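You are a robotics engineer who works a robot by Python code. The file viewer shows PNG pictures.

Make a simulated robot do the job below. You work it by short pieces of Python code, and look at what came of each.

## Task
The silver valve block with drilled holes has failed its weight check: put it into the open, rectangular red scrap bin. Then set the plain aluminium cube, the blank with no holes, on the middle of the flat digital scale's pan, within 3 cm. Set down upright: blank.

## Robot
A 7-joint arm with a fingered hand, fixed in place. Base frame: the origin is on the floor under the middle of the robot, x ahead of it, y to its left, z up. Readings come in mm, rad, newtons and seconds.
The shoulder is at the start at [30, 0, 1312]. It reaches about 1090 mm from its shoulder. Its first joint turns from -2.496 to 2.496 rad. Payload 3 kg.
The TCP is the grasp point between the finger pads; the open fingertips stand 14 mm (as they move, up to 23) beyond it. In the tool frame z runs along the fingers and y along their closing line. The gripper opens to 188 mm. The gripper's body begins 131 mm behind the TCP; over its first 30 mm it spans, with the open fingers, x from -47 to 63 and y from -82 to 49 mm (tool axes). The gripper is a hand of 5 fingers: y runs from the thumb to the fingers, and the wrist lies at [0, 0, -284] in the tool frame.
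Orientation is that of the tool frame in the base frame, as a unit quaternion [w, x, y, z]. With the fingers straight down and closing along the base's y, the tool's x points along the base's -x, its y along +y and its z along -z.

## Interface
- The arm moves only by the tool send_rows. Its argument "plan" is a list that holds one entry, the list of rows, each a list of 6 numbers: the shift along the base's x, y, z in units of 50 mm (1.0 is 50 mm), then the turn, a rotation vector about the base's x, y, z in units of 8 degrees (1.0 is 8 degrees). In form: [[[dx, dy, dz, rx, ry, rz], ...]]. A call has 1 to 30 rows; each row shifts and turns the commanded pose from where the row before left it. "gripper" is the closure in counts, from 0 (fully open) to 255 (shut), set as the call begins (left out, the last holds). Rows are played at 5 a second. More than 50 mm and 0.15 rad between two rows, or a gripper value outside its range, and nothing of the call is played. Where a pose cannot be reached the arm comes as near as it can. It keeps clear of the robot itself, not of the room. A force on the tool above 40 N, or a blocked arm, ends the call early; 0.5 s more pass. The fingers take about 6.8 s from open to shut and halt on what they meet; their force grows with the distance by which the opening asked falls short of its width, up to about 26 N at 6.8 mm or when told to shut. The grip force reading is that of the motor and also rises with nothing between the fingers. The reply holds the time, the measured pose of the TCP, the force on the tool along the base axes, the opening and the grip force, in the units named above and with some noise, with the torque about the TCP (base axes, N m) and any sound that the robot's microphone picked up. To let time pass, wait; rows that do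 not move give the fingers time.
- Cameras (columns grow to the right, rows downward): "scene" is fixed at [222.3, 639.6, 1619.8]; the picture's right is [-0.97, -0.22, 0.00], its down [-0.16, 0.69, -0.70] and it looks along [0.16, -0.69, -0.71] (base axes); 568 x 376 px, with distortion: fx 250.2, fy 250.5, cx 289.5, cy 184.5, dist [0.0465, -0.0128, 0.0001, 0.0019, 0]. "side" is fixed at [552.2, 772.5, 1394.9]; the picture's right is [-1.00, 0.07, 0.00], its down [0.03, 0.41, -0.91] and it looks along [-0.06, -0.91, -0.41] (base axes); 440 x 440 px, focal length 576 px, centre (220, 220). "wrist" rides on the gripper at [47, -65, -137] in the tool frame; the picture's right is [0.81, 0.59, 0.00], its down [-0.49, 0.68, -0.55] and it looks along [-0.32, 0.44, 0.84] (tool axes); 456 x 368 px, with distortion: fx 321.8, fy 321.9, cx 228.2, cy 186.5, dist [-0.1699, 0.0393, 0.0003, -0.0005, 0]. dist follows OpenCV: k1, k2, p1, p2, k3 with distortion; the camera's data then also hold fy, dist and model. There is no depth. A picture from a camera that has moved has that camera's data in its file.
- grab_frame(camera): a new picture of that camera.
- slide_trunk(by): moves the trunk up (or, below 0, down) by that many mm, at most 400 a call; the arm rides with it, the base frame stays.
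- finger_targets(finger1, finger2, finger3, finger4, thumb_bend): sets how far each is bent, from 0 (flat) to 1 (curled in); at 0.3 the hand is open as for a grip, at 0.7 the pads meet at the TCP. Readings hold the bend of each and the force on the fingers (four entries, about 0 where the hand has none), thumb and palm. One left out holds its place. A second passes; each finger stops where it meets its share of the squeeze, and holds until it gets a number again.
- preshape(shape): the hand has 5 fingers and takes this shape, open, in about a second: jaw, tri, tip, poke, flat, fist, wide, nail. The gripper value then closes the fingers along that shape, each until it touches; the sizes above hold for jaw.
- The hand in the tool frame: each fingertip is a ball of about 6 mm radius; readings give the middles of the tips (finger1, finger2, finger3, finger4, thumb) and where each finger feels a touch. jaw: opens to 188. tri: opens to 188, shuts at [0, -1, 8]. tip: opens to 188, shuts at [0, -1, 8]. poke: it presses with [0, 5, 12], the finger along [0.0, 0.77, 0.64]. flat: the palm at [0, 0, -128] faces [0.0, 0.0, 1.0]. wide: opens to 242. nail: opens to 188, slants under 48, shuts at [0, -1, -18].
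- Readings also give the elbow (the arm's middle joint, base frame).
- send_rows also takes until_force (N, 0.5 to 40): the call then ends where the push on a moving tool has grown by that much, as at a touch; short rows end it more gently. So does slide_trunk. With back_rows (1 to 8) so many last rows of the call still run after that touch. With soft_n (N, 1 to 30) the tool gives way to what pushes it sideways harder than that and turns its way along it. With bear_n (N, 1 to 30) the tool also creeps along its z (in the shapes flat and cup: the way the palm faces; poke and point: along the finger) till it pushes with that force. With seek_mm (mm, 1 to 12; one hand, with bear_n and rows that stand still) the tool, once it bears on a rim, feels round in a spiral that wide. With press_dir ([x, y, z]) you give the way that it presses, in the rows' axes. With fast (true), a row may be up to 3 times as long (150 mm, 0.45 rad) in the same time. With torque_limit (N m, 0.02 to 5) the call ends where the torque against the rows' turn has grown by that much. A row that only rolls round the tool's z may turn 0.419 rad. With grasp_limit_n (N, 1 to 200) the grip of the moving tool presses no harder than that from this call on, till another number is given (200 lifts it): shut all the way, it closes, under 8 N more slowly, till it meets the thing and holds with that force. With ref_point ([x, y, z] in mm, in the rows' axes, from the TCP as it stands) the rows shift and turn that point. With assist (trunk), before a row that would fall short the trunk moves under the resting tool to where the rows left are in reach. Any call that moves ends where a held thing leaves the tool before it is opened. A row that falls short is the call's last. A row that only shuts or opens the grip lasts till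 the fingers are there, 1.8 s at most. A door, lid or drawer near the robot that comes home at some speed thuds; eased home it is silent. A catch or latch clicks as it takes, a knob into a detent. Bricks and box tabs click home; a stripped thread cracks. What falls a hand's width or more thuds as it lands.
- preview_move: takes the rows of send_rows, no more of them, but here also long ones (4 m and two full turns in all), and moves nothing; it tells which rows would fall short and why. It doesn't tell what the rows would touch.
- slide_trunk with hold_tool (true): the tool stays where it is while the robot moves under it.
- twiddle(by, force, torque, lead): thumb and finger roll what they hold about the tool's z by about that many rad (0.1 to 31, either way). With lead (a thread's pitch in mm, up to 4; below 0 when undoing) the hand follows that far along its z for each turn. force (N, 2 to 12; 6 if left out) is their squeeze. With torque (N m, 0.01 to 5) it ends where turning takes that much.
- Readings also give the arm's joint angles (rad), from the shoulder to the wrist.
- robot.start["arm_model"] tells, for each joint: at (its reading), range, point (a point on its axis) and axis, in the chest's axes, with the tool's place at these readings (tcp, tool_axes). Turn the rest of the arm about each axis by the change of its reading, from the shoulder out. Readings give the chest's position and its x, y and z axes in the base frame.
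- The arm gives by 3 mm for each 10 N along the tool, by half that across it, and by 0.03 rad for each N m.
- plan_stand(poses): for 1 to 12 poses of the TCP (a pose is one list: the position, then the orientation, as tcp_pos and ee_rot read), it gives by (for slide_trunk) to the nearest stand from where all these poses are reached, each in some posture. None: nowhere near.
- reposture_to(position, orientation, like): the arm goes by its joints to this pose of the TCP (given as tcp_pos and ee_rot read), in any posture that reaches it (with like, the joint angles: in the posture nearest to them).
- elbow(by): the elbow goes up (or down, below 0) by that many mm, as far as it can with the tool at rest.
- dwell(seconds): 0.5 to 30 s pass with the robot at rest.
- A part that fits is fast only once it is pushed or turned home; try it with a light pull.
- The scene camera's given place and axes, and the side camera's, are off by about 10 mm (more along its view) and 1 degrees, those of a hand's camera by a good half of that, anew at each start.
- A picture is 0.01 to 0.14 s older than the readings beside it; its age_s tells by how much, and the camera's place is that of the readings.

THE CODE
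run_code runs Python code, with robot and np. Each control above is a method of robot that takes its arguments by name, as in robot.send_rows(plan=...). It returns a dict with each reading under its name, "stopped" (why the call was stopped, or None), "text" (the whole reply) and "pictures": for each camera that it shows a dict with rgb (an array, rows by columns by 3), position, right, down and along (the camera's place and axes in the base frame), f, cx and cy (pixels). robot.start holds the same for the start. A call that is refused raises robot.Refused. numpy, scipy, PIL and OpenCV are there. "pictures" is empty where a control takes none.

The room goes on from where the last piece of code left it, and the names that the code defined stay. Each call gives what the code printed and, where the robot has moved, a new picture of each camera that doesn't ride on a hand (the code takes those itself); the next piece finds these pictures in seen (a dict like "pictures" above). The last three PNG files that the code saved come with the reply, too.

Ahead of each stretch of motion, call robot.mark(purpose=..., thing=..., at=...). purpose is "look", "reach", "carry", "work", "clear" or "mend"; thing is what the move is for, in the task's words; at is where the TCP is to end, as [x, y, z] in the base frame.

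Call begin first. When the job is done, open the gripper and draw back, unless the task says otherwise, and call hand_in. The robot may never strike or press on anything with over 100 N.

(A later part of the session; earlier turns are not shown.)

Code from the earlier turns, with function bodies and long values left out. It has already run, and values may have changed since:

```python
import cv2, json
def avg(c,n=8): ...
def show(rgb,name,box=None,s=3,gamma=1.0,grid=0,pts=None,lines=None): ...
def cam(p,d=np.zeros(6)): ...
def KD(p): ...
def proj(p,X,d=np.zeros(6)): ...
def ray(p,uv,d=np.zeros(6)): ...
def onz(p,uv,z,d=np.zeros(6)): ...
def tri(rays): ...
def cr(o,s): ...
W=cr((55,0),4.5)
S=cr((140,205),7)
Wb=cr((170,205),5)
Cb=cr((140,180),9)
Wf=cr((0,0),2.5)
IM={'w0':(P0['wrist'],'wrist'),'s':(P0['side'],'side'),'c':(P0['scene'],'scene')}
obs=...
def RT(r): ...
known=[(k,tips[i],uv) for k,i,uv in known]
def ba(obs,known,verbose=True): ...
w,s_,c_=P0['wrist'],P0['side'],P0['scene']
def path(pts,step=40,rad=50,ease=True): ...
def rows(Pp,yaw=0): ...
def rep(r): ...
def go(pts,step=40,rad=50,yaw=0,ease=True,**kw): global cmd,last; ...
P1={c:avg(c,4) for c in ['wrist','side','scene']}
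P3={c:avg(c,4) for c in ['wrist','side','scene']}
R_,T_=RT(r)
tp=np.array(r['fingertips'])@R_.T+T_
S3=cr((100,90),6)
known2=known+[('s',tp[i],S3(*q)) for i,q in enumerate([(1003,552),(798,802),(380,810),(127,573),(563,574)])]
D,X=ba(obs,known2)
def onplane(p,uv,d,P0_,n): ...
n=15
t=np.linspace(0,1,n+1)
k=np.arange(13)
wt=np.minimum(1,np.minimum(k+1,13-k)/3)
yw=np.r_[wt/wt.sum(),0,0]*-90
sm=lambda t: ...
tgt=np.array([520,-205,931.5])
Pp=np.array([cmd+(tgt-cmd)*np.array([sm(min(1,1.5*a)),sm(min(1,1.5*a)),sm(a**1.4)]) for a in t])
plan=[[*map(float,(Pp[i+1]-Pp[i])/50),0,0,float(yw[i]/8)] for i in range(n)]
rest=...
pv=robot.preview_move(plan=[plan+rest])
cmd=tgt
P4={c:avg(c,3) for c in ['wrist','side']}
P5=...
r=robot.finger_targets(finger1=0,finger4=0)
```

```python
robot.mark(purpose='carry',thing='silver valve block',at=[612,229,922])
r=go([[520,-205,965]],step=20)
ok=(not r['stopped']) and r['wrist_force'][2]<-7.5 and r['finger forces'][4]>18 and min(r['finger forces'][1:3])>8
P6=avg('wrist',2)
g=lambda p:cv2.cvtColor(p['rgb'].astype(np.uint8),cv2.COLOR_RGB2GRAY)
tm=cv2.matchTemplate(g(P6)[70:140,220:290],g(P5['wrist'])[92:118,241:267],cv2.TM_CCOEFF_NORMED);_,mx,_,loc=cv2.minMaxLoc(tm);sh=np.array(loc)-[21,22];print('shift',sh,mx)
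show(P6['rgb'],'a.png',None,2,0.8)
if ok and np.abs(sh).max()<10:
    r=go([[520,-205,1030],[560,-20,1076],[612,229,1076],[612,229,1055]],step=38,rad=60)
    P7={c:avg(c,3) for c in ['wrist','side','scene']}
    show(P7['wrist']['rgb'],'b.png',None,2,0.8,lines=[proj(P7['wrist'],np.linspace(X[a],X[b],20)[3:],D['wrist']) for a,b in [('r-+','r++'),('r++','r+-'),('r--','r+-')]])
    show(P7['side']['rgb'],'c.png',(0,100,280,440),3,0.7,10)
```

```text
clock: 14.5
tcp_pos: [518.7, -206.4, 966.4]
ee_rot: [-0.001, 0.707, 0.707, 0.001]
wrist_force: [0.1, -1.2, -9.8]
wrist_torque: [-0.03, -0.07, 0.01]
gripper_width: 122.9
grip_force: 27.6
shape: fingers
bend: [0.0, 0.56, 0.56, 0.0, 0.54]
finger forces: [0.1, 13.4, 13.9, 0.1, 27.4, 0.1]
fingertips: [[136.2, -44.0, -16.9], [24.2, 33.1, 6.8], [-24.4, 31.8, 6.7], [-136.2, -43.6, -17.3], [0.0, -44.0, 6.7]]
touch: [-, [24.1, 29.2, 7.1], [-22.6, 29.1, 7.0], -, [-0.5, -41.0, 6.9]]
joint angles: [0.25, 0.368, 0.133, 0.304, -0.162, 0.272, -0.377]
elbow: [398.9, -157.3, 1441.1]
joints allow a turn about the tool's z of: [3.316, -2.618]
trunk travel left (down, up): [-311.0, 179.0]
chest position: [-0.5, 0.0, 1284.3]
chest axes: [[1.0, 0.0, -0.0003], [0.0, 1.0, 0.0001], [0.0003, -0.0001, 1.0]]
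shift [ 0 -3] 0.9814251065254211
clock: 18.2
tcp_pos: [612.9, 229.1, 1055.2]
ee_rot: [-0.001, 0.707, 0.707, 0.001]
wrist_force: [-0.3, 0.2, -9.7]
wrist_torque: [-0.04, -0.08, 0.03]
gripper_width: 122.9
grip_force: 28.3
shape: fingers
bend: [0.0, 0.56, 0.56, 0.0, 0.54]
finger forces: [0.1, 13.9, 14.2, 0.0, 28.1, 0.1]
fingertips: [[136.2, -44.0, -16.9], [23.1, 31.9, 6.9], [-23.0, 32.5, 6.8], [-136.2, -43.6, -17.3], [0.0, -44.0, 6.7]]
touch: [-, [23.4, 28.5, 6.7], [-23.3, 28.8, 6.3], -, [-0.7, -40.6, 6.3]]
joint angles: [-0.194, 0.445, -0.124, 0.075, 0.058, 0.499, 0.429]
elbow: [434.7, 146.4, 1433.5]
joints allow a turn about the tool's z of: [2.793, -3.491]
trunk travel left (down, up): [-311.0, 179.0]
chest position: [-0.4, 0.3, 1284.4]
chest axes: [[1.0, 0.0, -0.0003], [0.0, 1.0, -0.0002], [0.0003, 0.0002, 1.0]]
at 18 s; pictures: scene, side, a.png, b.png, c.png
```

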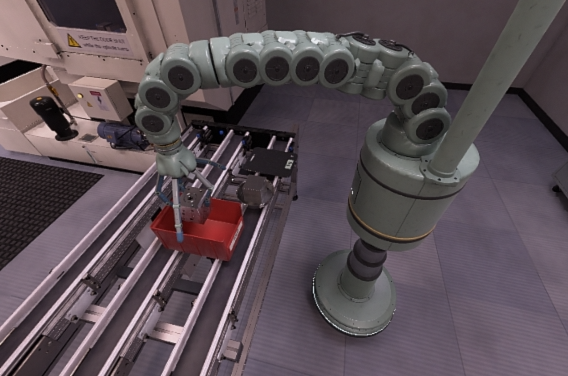

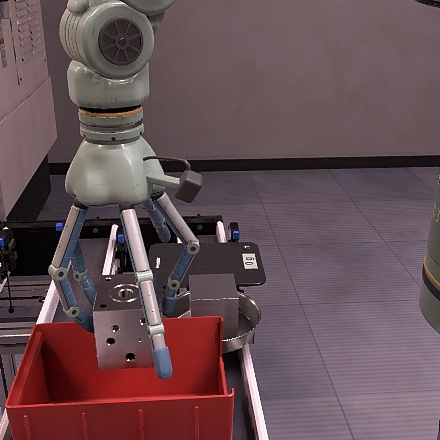

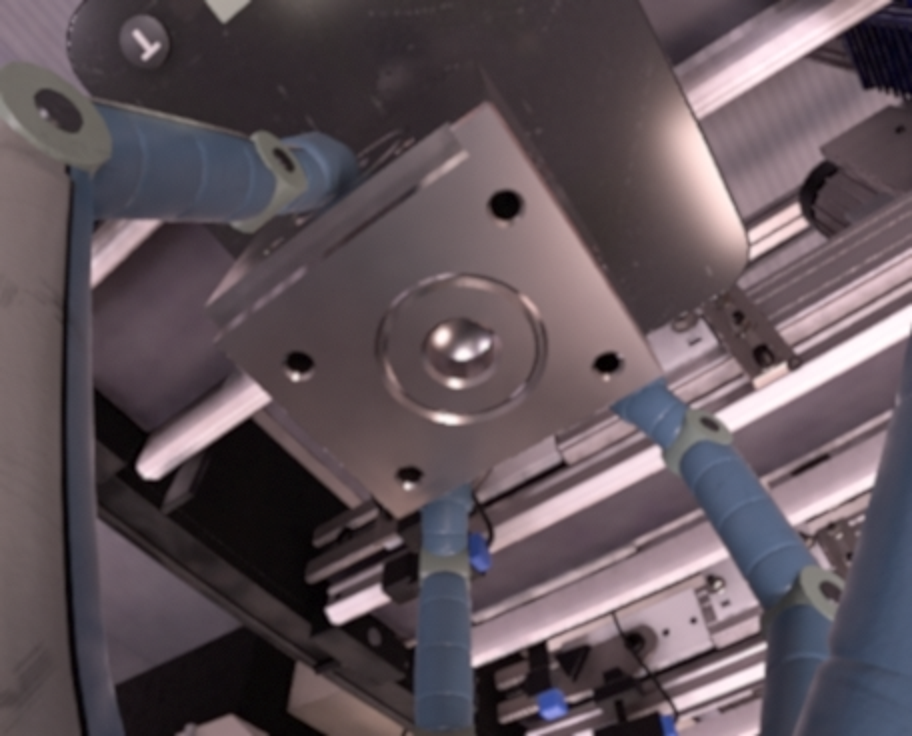

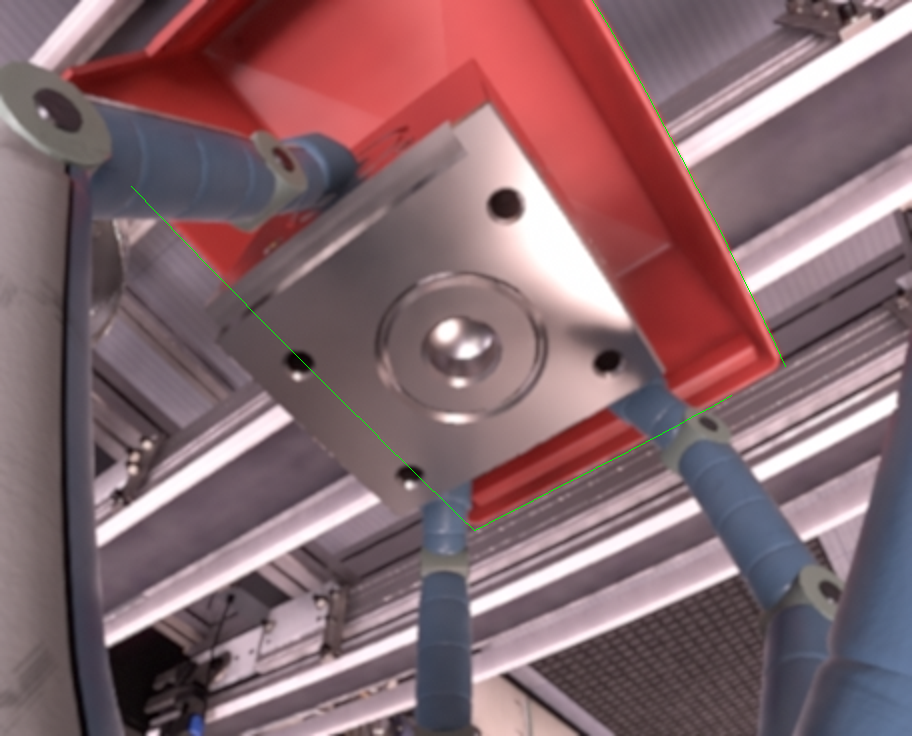

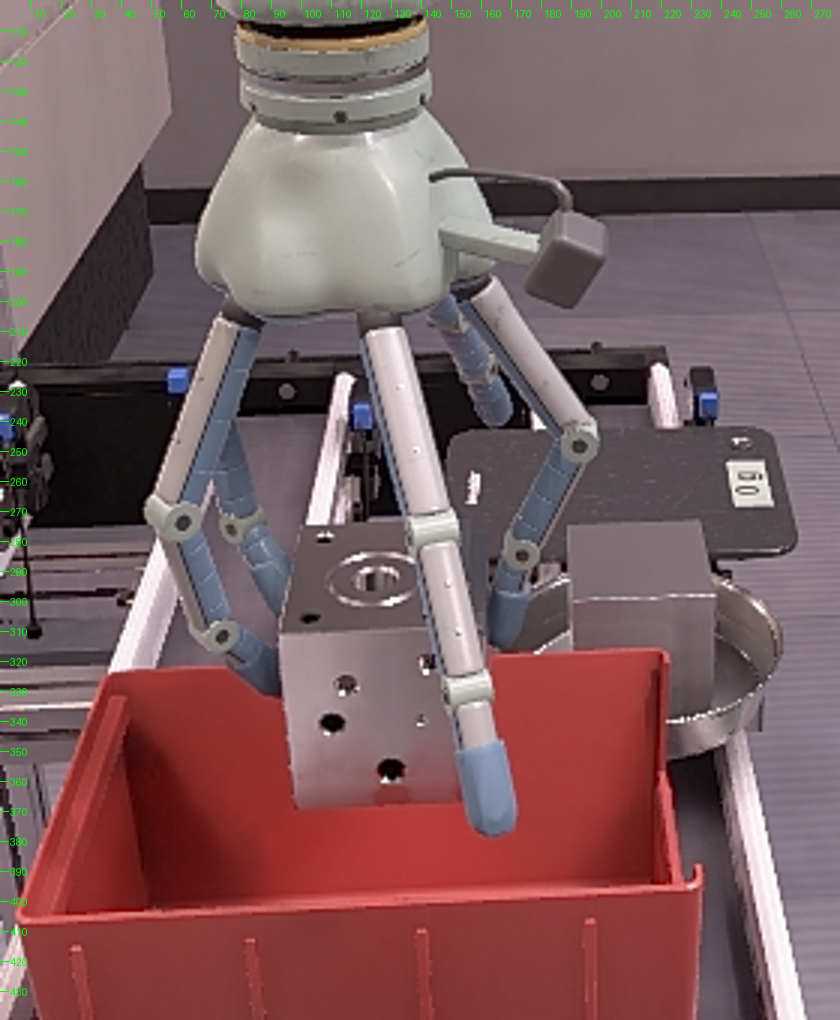

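```python
pv=robot.preview_move(plan=[rows(path([cmd,[612,228.5,912]]))]);print(pv['text'])
assert pv['text'].startswith('every row')
r=go([[612,228.5,942]],step=26)
if not r['stopped'] and r['wrist_force'][2]<-8 and r['finger forces'][0]<0.5 and r['finger forces'][3]<0.5:
    r=go([[612,228.5,914]],step=3,ease=False,until_force=6)
P8={c:avg(c,3) for c in ['wrist','side','scene']}
show(P8['wrist']['rgb'],'a.png',None,2,0.8)
show(P8['side']['rgb'],'b.png',(0,220,280,440),3.5,0.7,10)
show(P8['scene']['rgb'],'c.png',(130,150,280,280),6,0.7,10)
```

```text
every row is in reach
fingertips at the last pose, as now bent (base frame): [[568.0, 365.0, 929.0], [644.0, 252.0, 905.0], [644.0, 206.0, 905.0], [568.0, 93.0, 929.0], [568.0, 229.0, 905.0]]
clock: 20.8
tcp_pos: [611.9, 227.6, 942.7]
ee_rot: [-0.001, 0.707, 0.707, 0.001]
wrist_force: [-0.3, 0.0, -10.5]
wrist_torque: [-0.01, -0.04, 0.0]
gripper_width: 122.9
grip_force: 27.8
shape: fingers
bend: [0.0, 0.56, 0.56, 0.0, 0.54]
finger forces: [0.1, 13.8, 14.1, 0.1, 28.0, 0.0]
fingertips: [[136.2, -44.0, -16.9], [23.1, 31.9, 6.9], [-23.0, 32.5, 6.8], [-136.2, -43.6, -17.3], [0.0, -44.0, 6.7]]
touch: [-, [24.1, 28.5, 6.8], [-23.8, 29.4, 6.8], -, [-0.6, -41.2, 7.5]]
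joint angles: [-0.194, 0.513, -0.124, 0.075, 0.009, 0.433, 0.438]
elbow: [443.8, 149.7, 1353.3]
joints allow a turn about the tool's z of: [2.793, -3.491]
trunk travel left (down, up): [-311.0, 179.0]
chest position: [-0.3, 0.2, 1284.3]
chest axes: [[1.0, 0.0, -0.0004], [0.0, 1.0, -0.0001], [0.0004, 0.0001, 1.0]]
clock: 23.3
tcp_pos: [612.6, 228.0, 922.4]
ee_rot: [-0.002, 0.707, 0.707, 0.001]
wrist_force: [0.2, -0.8, -7.2]
wrist_torque: [0.04, -0.04, -0.02]
gripper_width: 122.9
grip_force: 27.7
shape: fingers
bend: [0.0, 0.56, 0.56, 0.0, 0.54]
finger forces: [0.1, 13.8, 13.9, 0.0, 27.8, 0.1]
fingertips: [[136.2, -44.0, -16.9], [23.1, 31.9, 6.9], [-23.0, 32.5, 6.8], [-136.2, -43.6, -17.3], [0.0, -44.0, 6.7]]
touch: [-, [23.0, 29.6, 7.0], [-23.3, 29.1, 6.6], -, [0.0, -41.5, 6.2]]
joint angles: [-0.197, 0.532, -0.12, 0.065, -0.005, 0.429, 0.438]
elbow: [442.7, 148.8, 1332.0]
joints allow a turn about the tool's z of: [2.793, -3.491]
trunk travel left (down, up): [-308.0, 182.0]
chest position: [-0.3, 0.3, 1284.3]
chest axes: [[1.0, 0.0, -0.0004], [0.0, 1.0, -0.0001], [0.0004, 0.0001, 1.0]]
stopped in row 10: the force on the tool changed by as much as was asked; the commanded pose now lies on the row's line, as far along as the tool got
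at 23 s; pictures: scene, side, a.png, b.png, c.png
```

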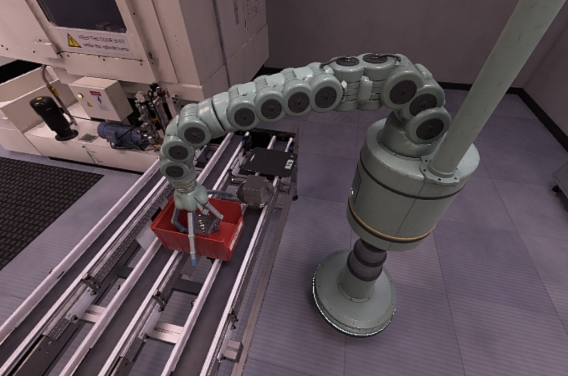

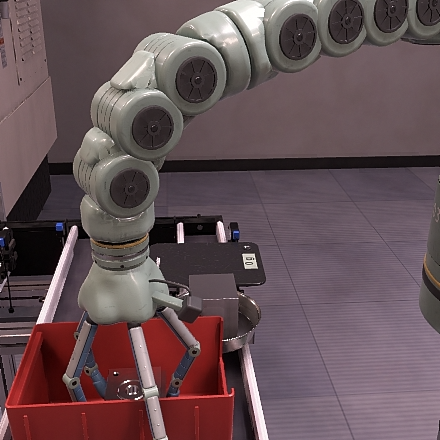

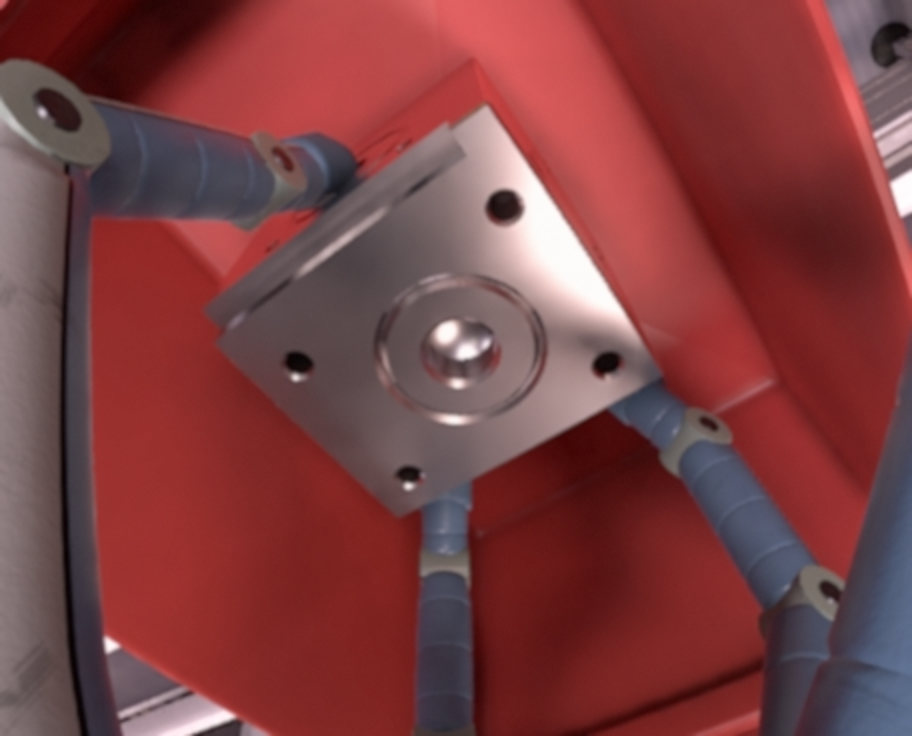

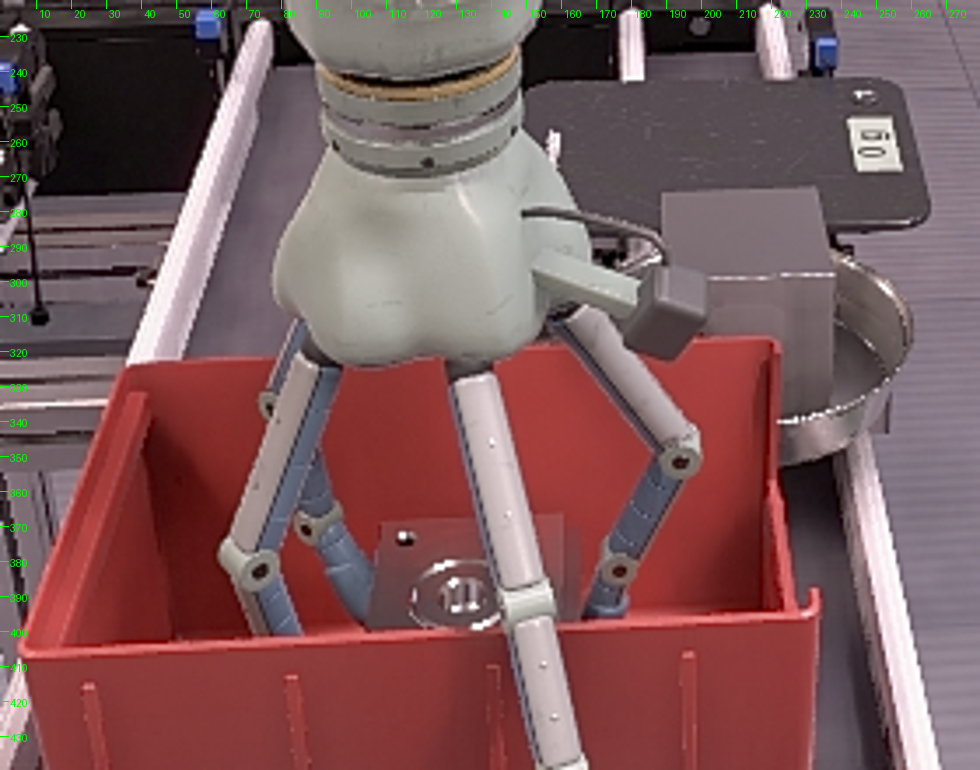

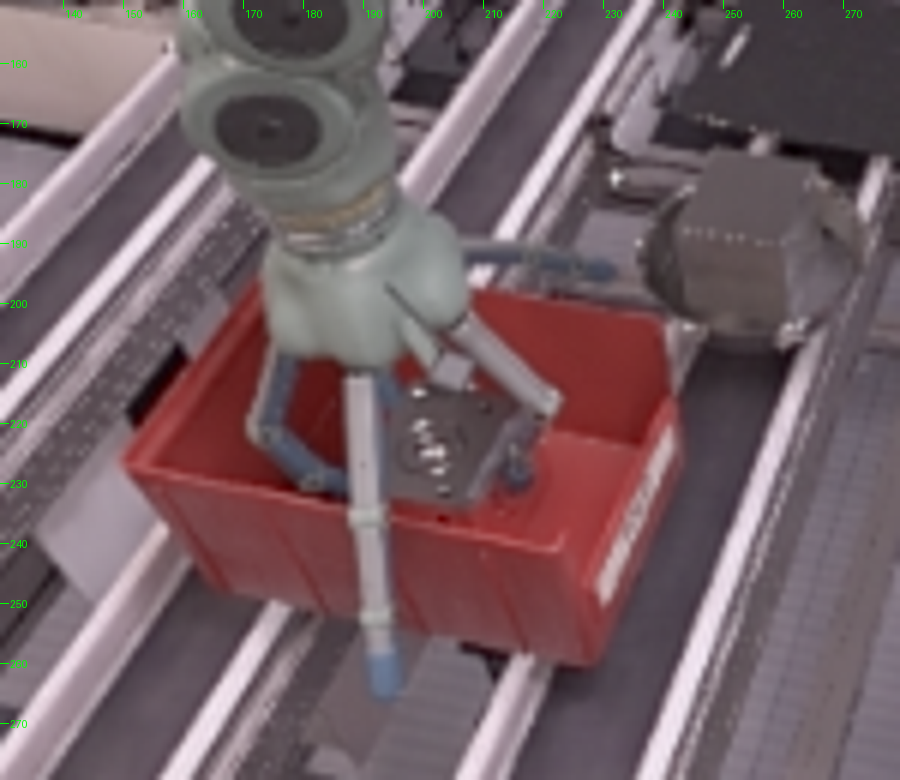

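```python
cmd=np.array([612,228.5,922.4])
robot.mark(purpose='clear',thing='silver valve block',at=[612,228,1035])
r=robot.finger_targets(finger2=0.44,finger3=0.44,thumb_bend=0.44);print(r['text'])
p=avg('wrist',2);show(p['rgb'],'a.png',None,2,0.8)
cc=np.mean([X[n] for n in ['c+-','c--','c-+','c++']],0);print(cc)
for z in [868,872,876,880,884]: print(z,onz(w,W(856,645),z,D['wrist']).round(1),onz(w,W(706,745),z,D['wrist']).round(1),onz(P1['wrist'],Wf(836,393),z,D['wrist']).round(1),onz(P1['wrist'],Wf(727,455),z,D['wrist']).round(1))
for q in [(66,305),(42,540),(130,265),(760,260),(828,290),(881,515),(150,570),(780,555)]: print(q,onz(s_,S(*q),878,D['side']).round(1))
for q in [(55,270),(290,580),(450,585),(790,358),(835,235),(700,20),(200,108)]: print(q,onz(w,W(*q),878,D['wrist']).round(1))
```

```text
clock: 24.4
tcp_pos: [612.2, 228.1, 921.9]
ee_rot: [-0.002, 0.707, 0.707, 0.001]
wrist_force: [0.3, -0.3, 0.1]
mean force: [-0.08, 0.14, -1.94]
wrist_torque: [-0.03, -0.01, -0.02]
gripper_width: 125.0
grip_force: 0.1
shape: fingers
bend: [0.0, 0.44, 0.44, 0.0, 0.43]
finger forces: [0.0, 0.1, 0.1, 0.0, 0.0, 0.0]
fingertips: [[136.2, -44.0, -16.9], [40.0, 54.7, 7.2], [-38.9, 54.9, 8.3], [-136.2, -43.6, -17.3], [-0.9, -68.1, 8.1]]
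joint angles: [-0.197, 0.534, -0.12, 0.065, -0.005, 0.429, 0.44]
elbow: [442.7, 148.8, 1332.0]
trunk travel left (down, up): [-308.0, 182.0]
chest position: [-0.7, 0.1, 1284.4]
chest axes: [[1.0, 0.0, 0.0], [0.0, 1.0, 0.0], [0.0, 0.0, 1.0]]
[498.29000181  18.41294956 953.24562377]
868 [467.5 -13.4 868. ] [536.3 -11.8 868. ] [465.7 -11.2 868. ] [535.1 -11.5 868. ]
872 [466.6 -15.1 872. ] [534.8 -13.5 872. ] [465.7 -13.8 872. ] [534.5 -14.1 872. ]
876 [465.7 -16.8 876. ] [533.4 -15.2 876. ] [465.8 -16.4 876. ] [533.8 -16.8 876. ]
880 [464.9 -18.5 880. ] [531.9 -16.9 880. ] [465.8 -19.  880. ] [533.1 -19.4 880. ]
884 [464.  -20.2 884. ] [530.5 -18.6 884. ] [465.9 -21.6 884. ] [532.5 -22.  884. ]
(66, 305) [ 607.1 -261.9  878. ]
(42, 540) [ 608.5 -129.8  878. ]
(130, 265) [ 589.4 -286.5  878. ]
(760, 260) [ 405.9 -278.6  878. ]
(828, 290) [ 388.7 -258.1  878. ]
(881, 515) [ 392.6 -129.   878. ]
(150, 570) [ 580.8 -113.2  878. ]
(780, 555) [ 421.3 -110.5  878. ]
(55, 270) [ 597.5 -280.5  878. ]
(290, 580) [ 611.  -154.6  878. ]
(450, 585) [ 566.6 -119.2  878. ]
(790, 358) [ 425.7 -114.4  878. ]
(835, 235) [ 392.1 -138.1  878. ]
(700, 20) [ 388.6 -212.8  878. ]
(200, 108) [ 524.4 -285.4  878. ]
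at 24 s; pictures: scene, side, a.png
```

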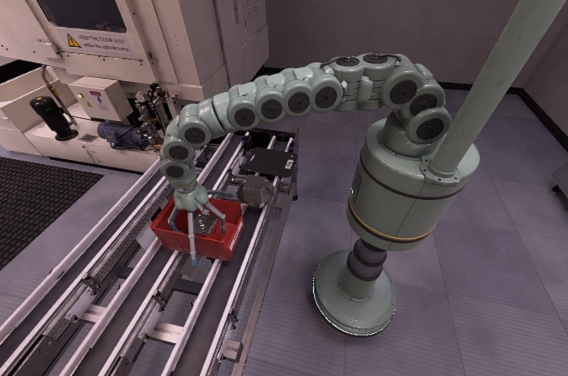

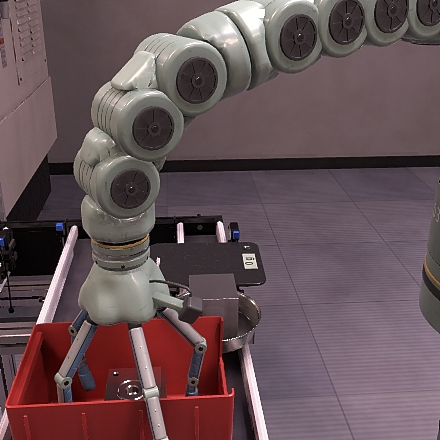

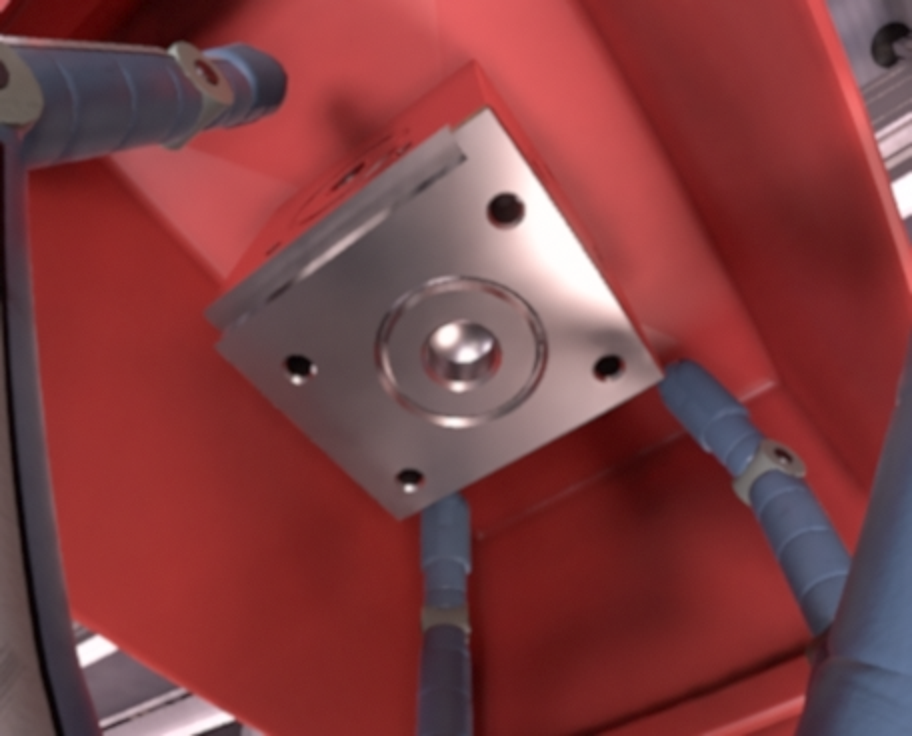

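```python
r=go([[612,228,1035]],step=36)
if not r['stopped']:
    robot.mark(purpose='reach',thing='plain aluminium cube (blank)',at=[503,18,932])
    r=go([[503,18.4,1035],[503,18.4,990]],step=40,rad=40,gripper=88)
P9={c:avg(c,3) for c in ['wrist','side','scene']}
show(P9['wrist']['rgb'],'a.png',None,2.5,0.8,pts=proj(P9['wrist'],np.array([X[n] for n in ['c+-','c--','c-+','c++']]),D['wrist']))
show(P9['scene']['rgb'],'c.png',(130,120,310,280),6,0.7,10)
```

```text
clock: 26.7
tcp_pos: [612.6, 228.9, 1035.0]
ee_rot: [-0.002, 0.707, 0.707, 0.001]
wrist_force: [-0.3, 0.0, -0.5]
wrist_torque: [-0.01, 0.0, 0.01]
gripper_width: 125.0
grip_force: 0.0
shape: fingers
bend: [0.0, 0.44, 0.44, 0.0, 0.43]
finger forces: [0.1, 0.0, 0.0, 0.0, 0.0, 0.1]
fingertips: [[136.2, -44.0, -16.9], [40.0, 54.7, 7.2], [-38.9, 54.9, 8.3], [-136.2, -43.6, -17.3], [-0.9, -68.1, 8.1]]
joint angles: [-0.197, 0.457, -0.12, 0.077, 0.049, 0.487, 0.429]
elbow: [436.1, 145.9, 1417.7]
joints allow a turn about the tool's z of: [2.793, -3.491]
trunk travel left (down, up): [-308.0, 182.0]
chest position: [-0.9, 0.1, 1284.4]
chest axes: [[1.0, 0.0, 0.0001], [0.0, 1.0, 0.0], [-0.0001, 0.0, 1.0]]
clock: 29.1
tcp_pos: [503.5, 18.9, 988.6]
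ee_rot: [-0.002, 0.707, 0.707, 0.001]
wrist_force: [0.2, 0.6, -0.9]
wrist_torque: [-0.01, -0.03, -0.02]
gripper_width: 122.9
grip_force: 0.1
shape: tri
bend: [0.0, 0.44, 0.44, 0.0, 0.44]
finger forces: [0.1, 0.0, 0.1, 0.0, 0.0, 0.0]
fingertips: [[137.8, -45.4, -18.0], [40.0, 54.7, 7.2], [-40.0, 53.7, 7.6], [-139.0, -45.8, -18.8], [-0.9, -68.1, 8.1]]
joint angles: [-0.024, 0.302, -0.017, 0.4, 0.038, 0.213, 0.021]
elbow: [398.0, 13.5, 1482.6]
joints allow a turn about the tool's z of: [3.142, -3.316]
trunk travel left (down, up): [-308.0, 182.0]
chest position: [-0.9, 0.0, 1284.4]
chest axes: [[1.0, 0.0, 0.0001], [0.0, 1.0, 0.0], [-0.0001, 0.0, 1.0]]
at 29 s; pictures: scene, side, a.png, c.png
```

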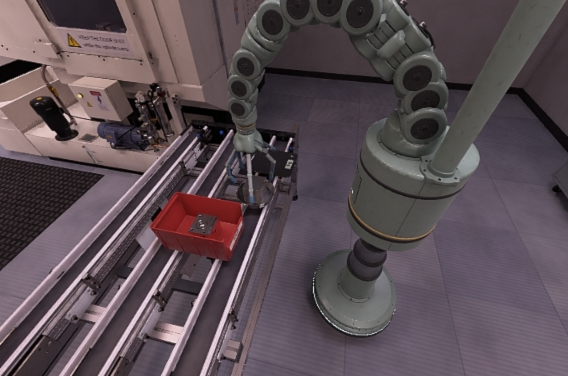

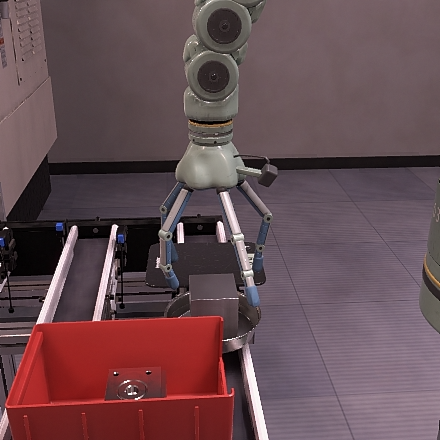

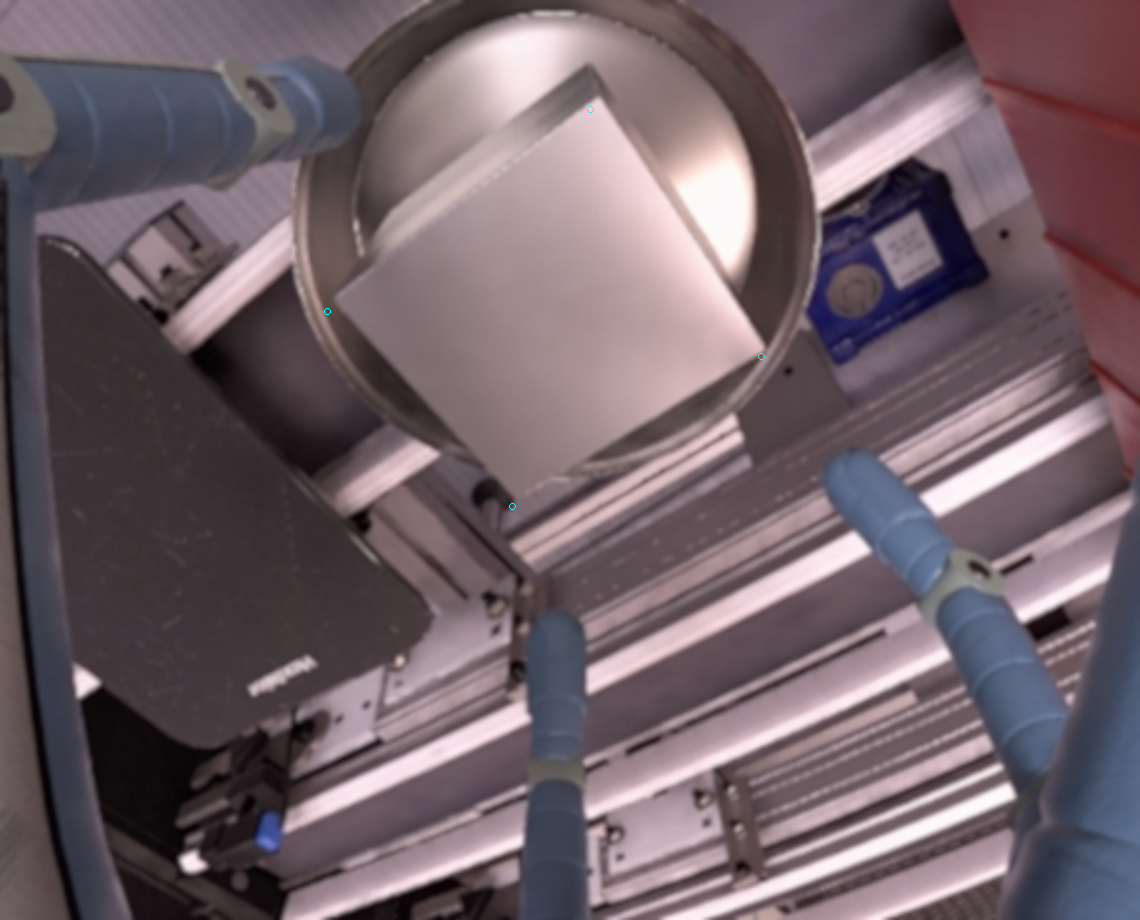

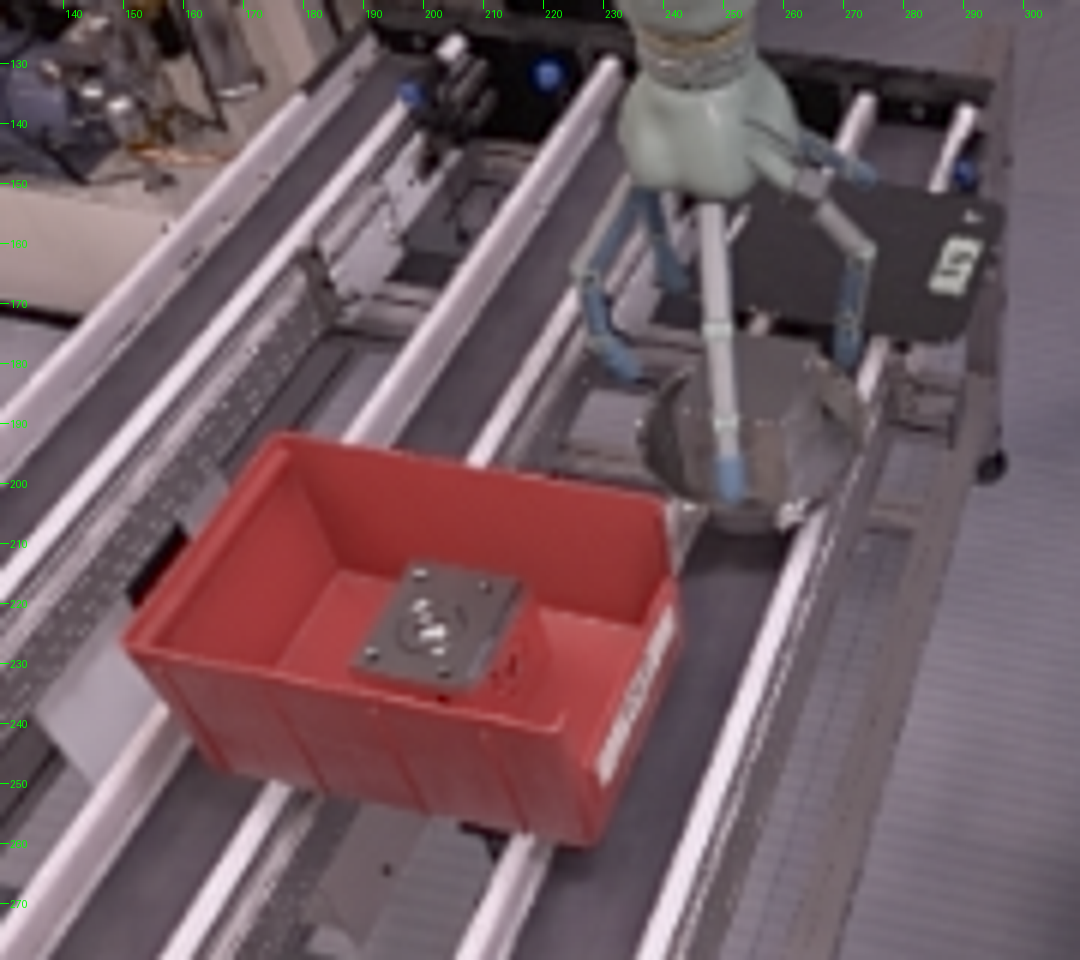

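```python
Q=np.array([onz(P9['wrist'],Wf(*q),952,D['wrist']) for q in [(334,298),(598,94),(766,349),(515,498)]]);print(Q.round(1),Q.mean(0))
cb=(Q.mean(0)*2+cc)/3
r=go([[cb[0]+5,cb[1],933]],step=24)
if not r['stopped'] and max(r['finger forces'])<1:
    r=robot.send_rows(plan=[[[0]*6]*3],gripper=255);print(r['text'])
rg=r
P10={c:avg(c,3) for c in ['wrist','side']}
show(P10['wrist']['rgb'],'a.png',None,2,0.8)
show(P10['side']['rgb'],'b.png',(130,170,300,370),5,0.7,10)
```

```text
[[462.7 -16.7 952. ]
 [461.6  58.1 952. ]
 [532.4  58.5 952. ]
 [532.  -16.7 952. ]] [497.14430206  20.78597032 952.        ]
clock: 30.6
tcp_pos: [501.8, 20.3, 932.2]
ee_rot: [-0.002, 0.707, 0.707, 0.001]
wrist_force: [-0.6, -0.1, 0.9]
wrist_torque: [0.0, -0.03, -0.02]
gripper_width: 122.9
grip_force: 0.0
shape: tri
bend: [0.0, 0.44, 0.44, 0.0, 0.44]
finger forces: [0.0, 0.0, 0.0, 0.1, 0.0, 0.0]
fingertips: [[137.8, -45.4, -18.0], [40.0, 54.7, 7.2], [-40.0, 53.7, 7.6], [-139.0, -45.8, -18.8], [-0.9, -68.1, 8.1]]
joint angles: [-0.026, 0.349, -0.019, 0.393, 0.038, 0.175, 0.023]
elbow: [412.0, 18.1, 1433.0]
joints allow a turn about the tool's z of: [3.142, -3.142]
trunk travel left (down, up): [-308.0, 182.0]
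chest position: [-0.9, 0.1, 1284.4]
chest axes: [[1.0, 0.0, 0.0001], [0.0, 1.0, 0.0], [-0.0001, 0.0, 1.0]]
clock: 34.5
tcp_pos: [502.3, 20.2, 931.7]
ee_rot: [-0.001, 0.707, 0.707, 0.001]
wrist_force: [2.8, 0.2, -0.4]
mean force: [0.65, -0.03, 0.11]
wrist_torque: [0.02, -0.03, 0.01]
gripper_width: 73.5
grip_force: 26.6
shape: tri
bend: [0.24, 0.54, 0.54, 0.25, 0.55]
finger forces: [0.1, 14.3, 14.2, 0.0, 26.1, 0.0]
fingertips: [[103.5, -34.6, 5.0], [26.6, 35.1, 6.6], [-26.1, 35.8, 6.7], [-103.5, -33.2, 4.6], [0.2, -40.9, 6.7]]
touch: [-, [25.5, 32.3, 6.4], [-26.0, 32.4, 6.8], -, [0.4, -38.4, 7.2]]
joint angles: [-0.026, 0.349, -0.017, 0.393, 0.038, 0.173, 0.023]
elbow: [412.0, 18.1, 1433.0]
joints allow a turn about the tool's z of: [3.142, -3.142]
trunk travel left (down, up): [-308.0, 182.0]
chest position: [-0.5, 0.1, 1284.3]
chest axes: [[1.0, 0.0, -0.0002], [0.0, 1.0, 0.0], [0.0002, 0.0, 1.0]]
at 35 s; pictures: scene, side, a.png, b.png
```

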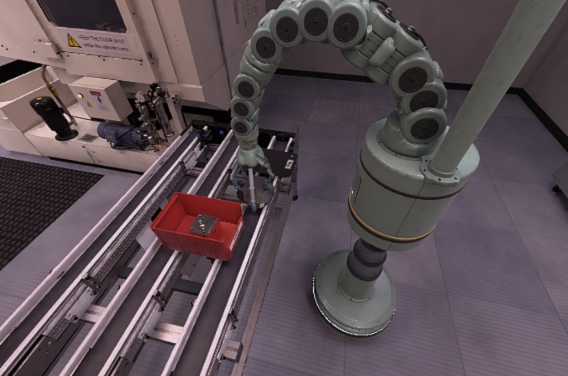

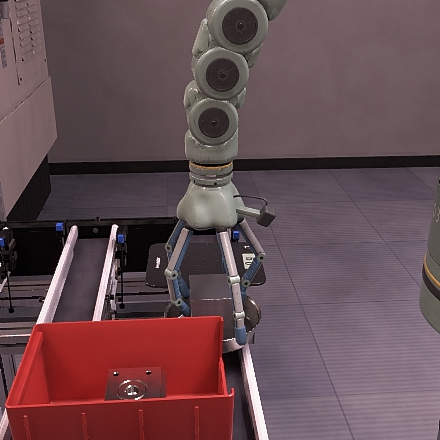

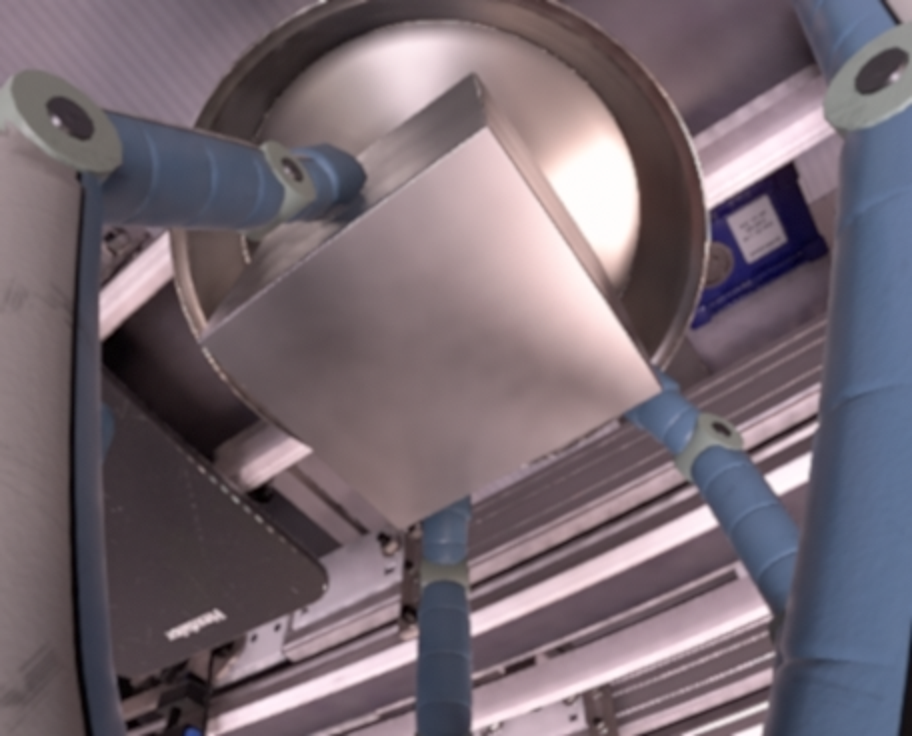

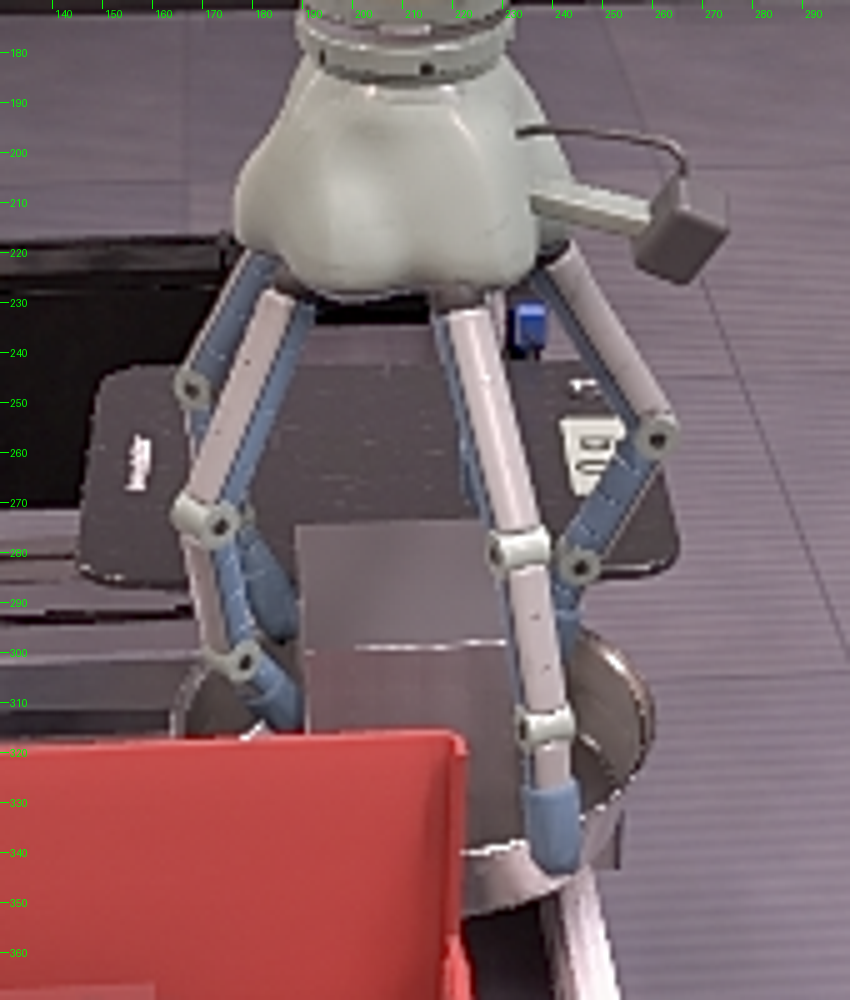

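```python
robot.mark(purpose='carry',thing='plain aluminium cube (blank)',at=[510,-201,932])
r=go([[cmd[0],cmd[1],1000],[510,-201,1000],[510,-201,948]],step=30,rad=28)
P11=avg('wrist',2);show(P11['rgb'],'a.png',None,2,0.8)
if not r['stopped'] and r['wrist_force'][2]<-6 and r['finger forces'][4]>18:
    r=go([[510,-201,921]],step=3,ease=False,until_force=7)
P12={c:avg(c,3) for c in ['wrist','side']}
show(P12['wrist']['rgb'],'b.png',None,2,0.8)
show(P12['side']['rgb'],'c.png',(120,150,290,370),5,0.7,10)
```

```text
clock: 37.6
tcp_pos: [510.0, -200.9, 947.2]
ee_rot: [-0.001, 0.707, 0.707, 0.001]
wrist_force: [-0.4, 0.0, -10.5]
wrist_torque: [-0.04, -0.04, 0.03]
gripper_width: 72.8
grip_force: 26.1
shape: tri
bend: [0.25, 0.55, 0.55, 0.25, 0.54]
finger forces: [0.0, 13.8, 14.5, 0.0, 28.5, 0.1]
fingertips: [[102.4, -33.0, 5.8], [23.6, 32.9, 7.5], [-23.8, 32.5, 6.8], [-103.5, -33.2, 4.6], [0.5, -43.0, 6.8]]
touch: [-, [25.1, 30.3, 6.9], [-23.8, 30.0, 6.8], -, [-0.4, -39.3, 6.6]]
joint angles: [0.257, 0.372, 0.129, 0.319, -0.166, 0.248, -0.365]
elbow: [396.2, -154.7, 1431.6]
joints allow a turn about the tool's z of: [3.316, -2.618]
trunk travel left (down, up): [-308.0, 182.0]
chest position: [-0.3, -0.1, 1284.4]
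chest axes: [[1.0, 0.0, -0.0004], [0.0, 1.0, 0.0001], [0.0004, -0.0001, 1.0]]
clock: 38.8
tcp_pos: [510.5, -200.8, 945.8]
ee_rot: [-0.001, 0.706, 0.708, -0.003]
wrist_force: [0.4, 0.5, -6.1]
wrist_torque: [-0.1, 0.12, -0.03]
gripper_width: 72.8
grip_force: 26.1
shape: tri
bend: [0.25, 0.55, 0.55, 0.25, 0.54]
finger forces: [0.0, 13.9, 14.7, 0.0, 28.7, 0.1]
fingertips: [[102.4, -33.0, 5.8], [23.6, 32.9, 7.5], [-23.8, 32.5, 6.8], [-103.5, -33.2, 4.6], [0.5, -43.0, 6.8]]
touch: [-, [23.9, 30.9, 6.7], [-24.5, 29.9, 6.7], -, [-0.5, -39.8, 6.6]]
joint angles: [0.253, 0.375, 0.127, 0.316, -0.164, 0.25, -0.363]
elbow: [399.0, -154.5, 1427.9]
joints allow a turn about the tool's z of: [3.316, -2.618]
trunk travel left (down, up): [-308.0, 182.0]
chest position: [-0.4, 0.0, 1284.3]
chest axes: [[1.0, 0.0, -0.0003], [0.0, 1.0, 0.0001], [0.0003, -0.0001, 1.0]]
stopped in row 3: the force on the tool changed by as much as was asked; the commanded pose now lies on the row's line, as far along as the tool got
at 39 s; pictures: scene, side, a.png, b.png, c.png
```

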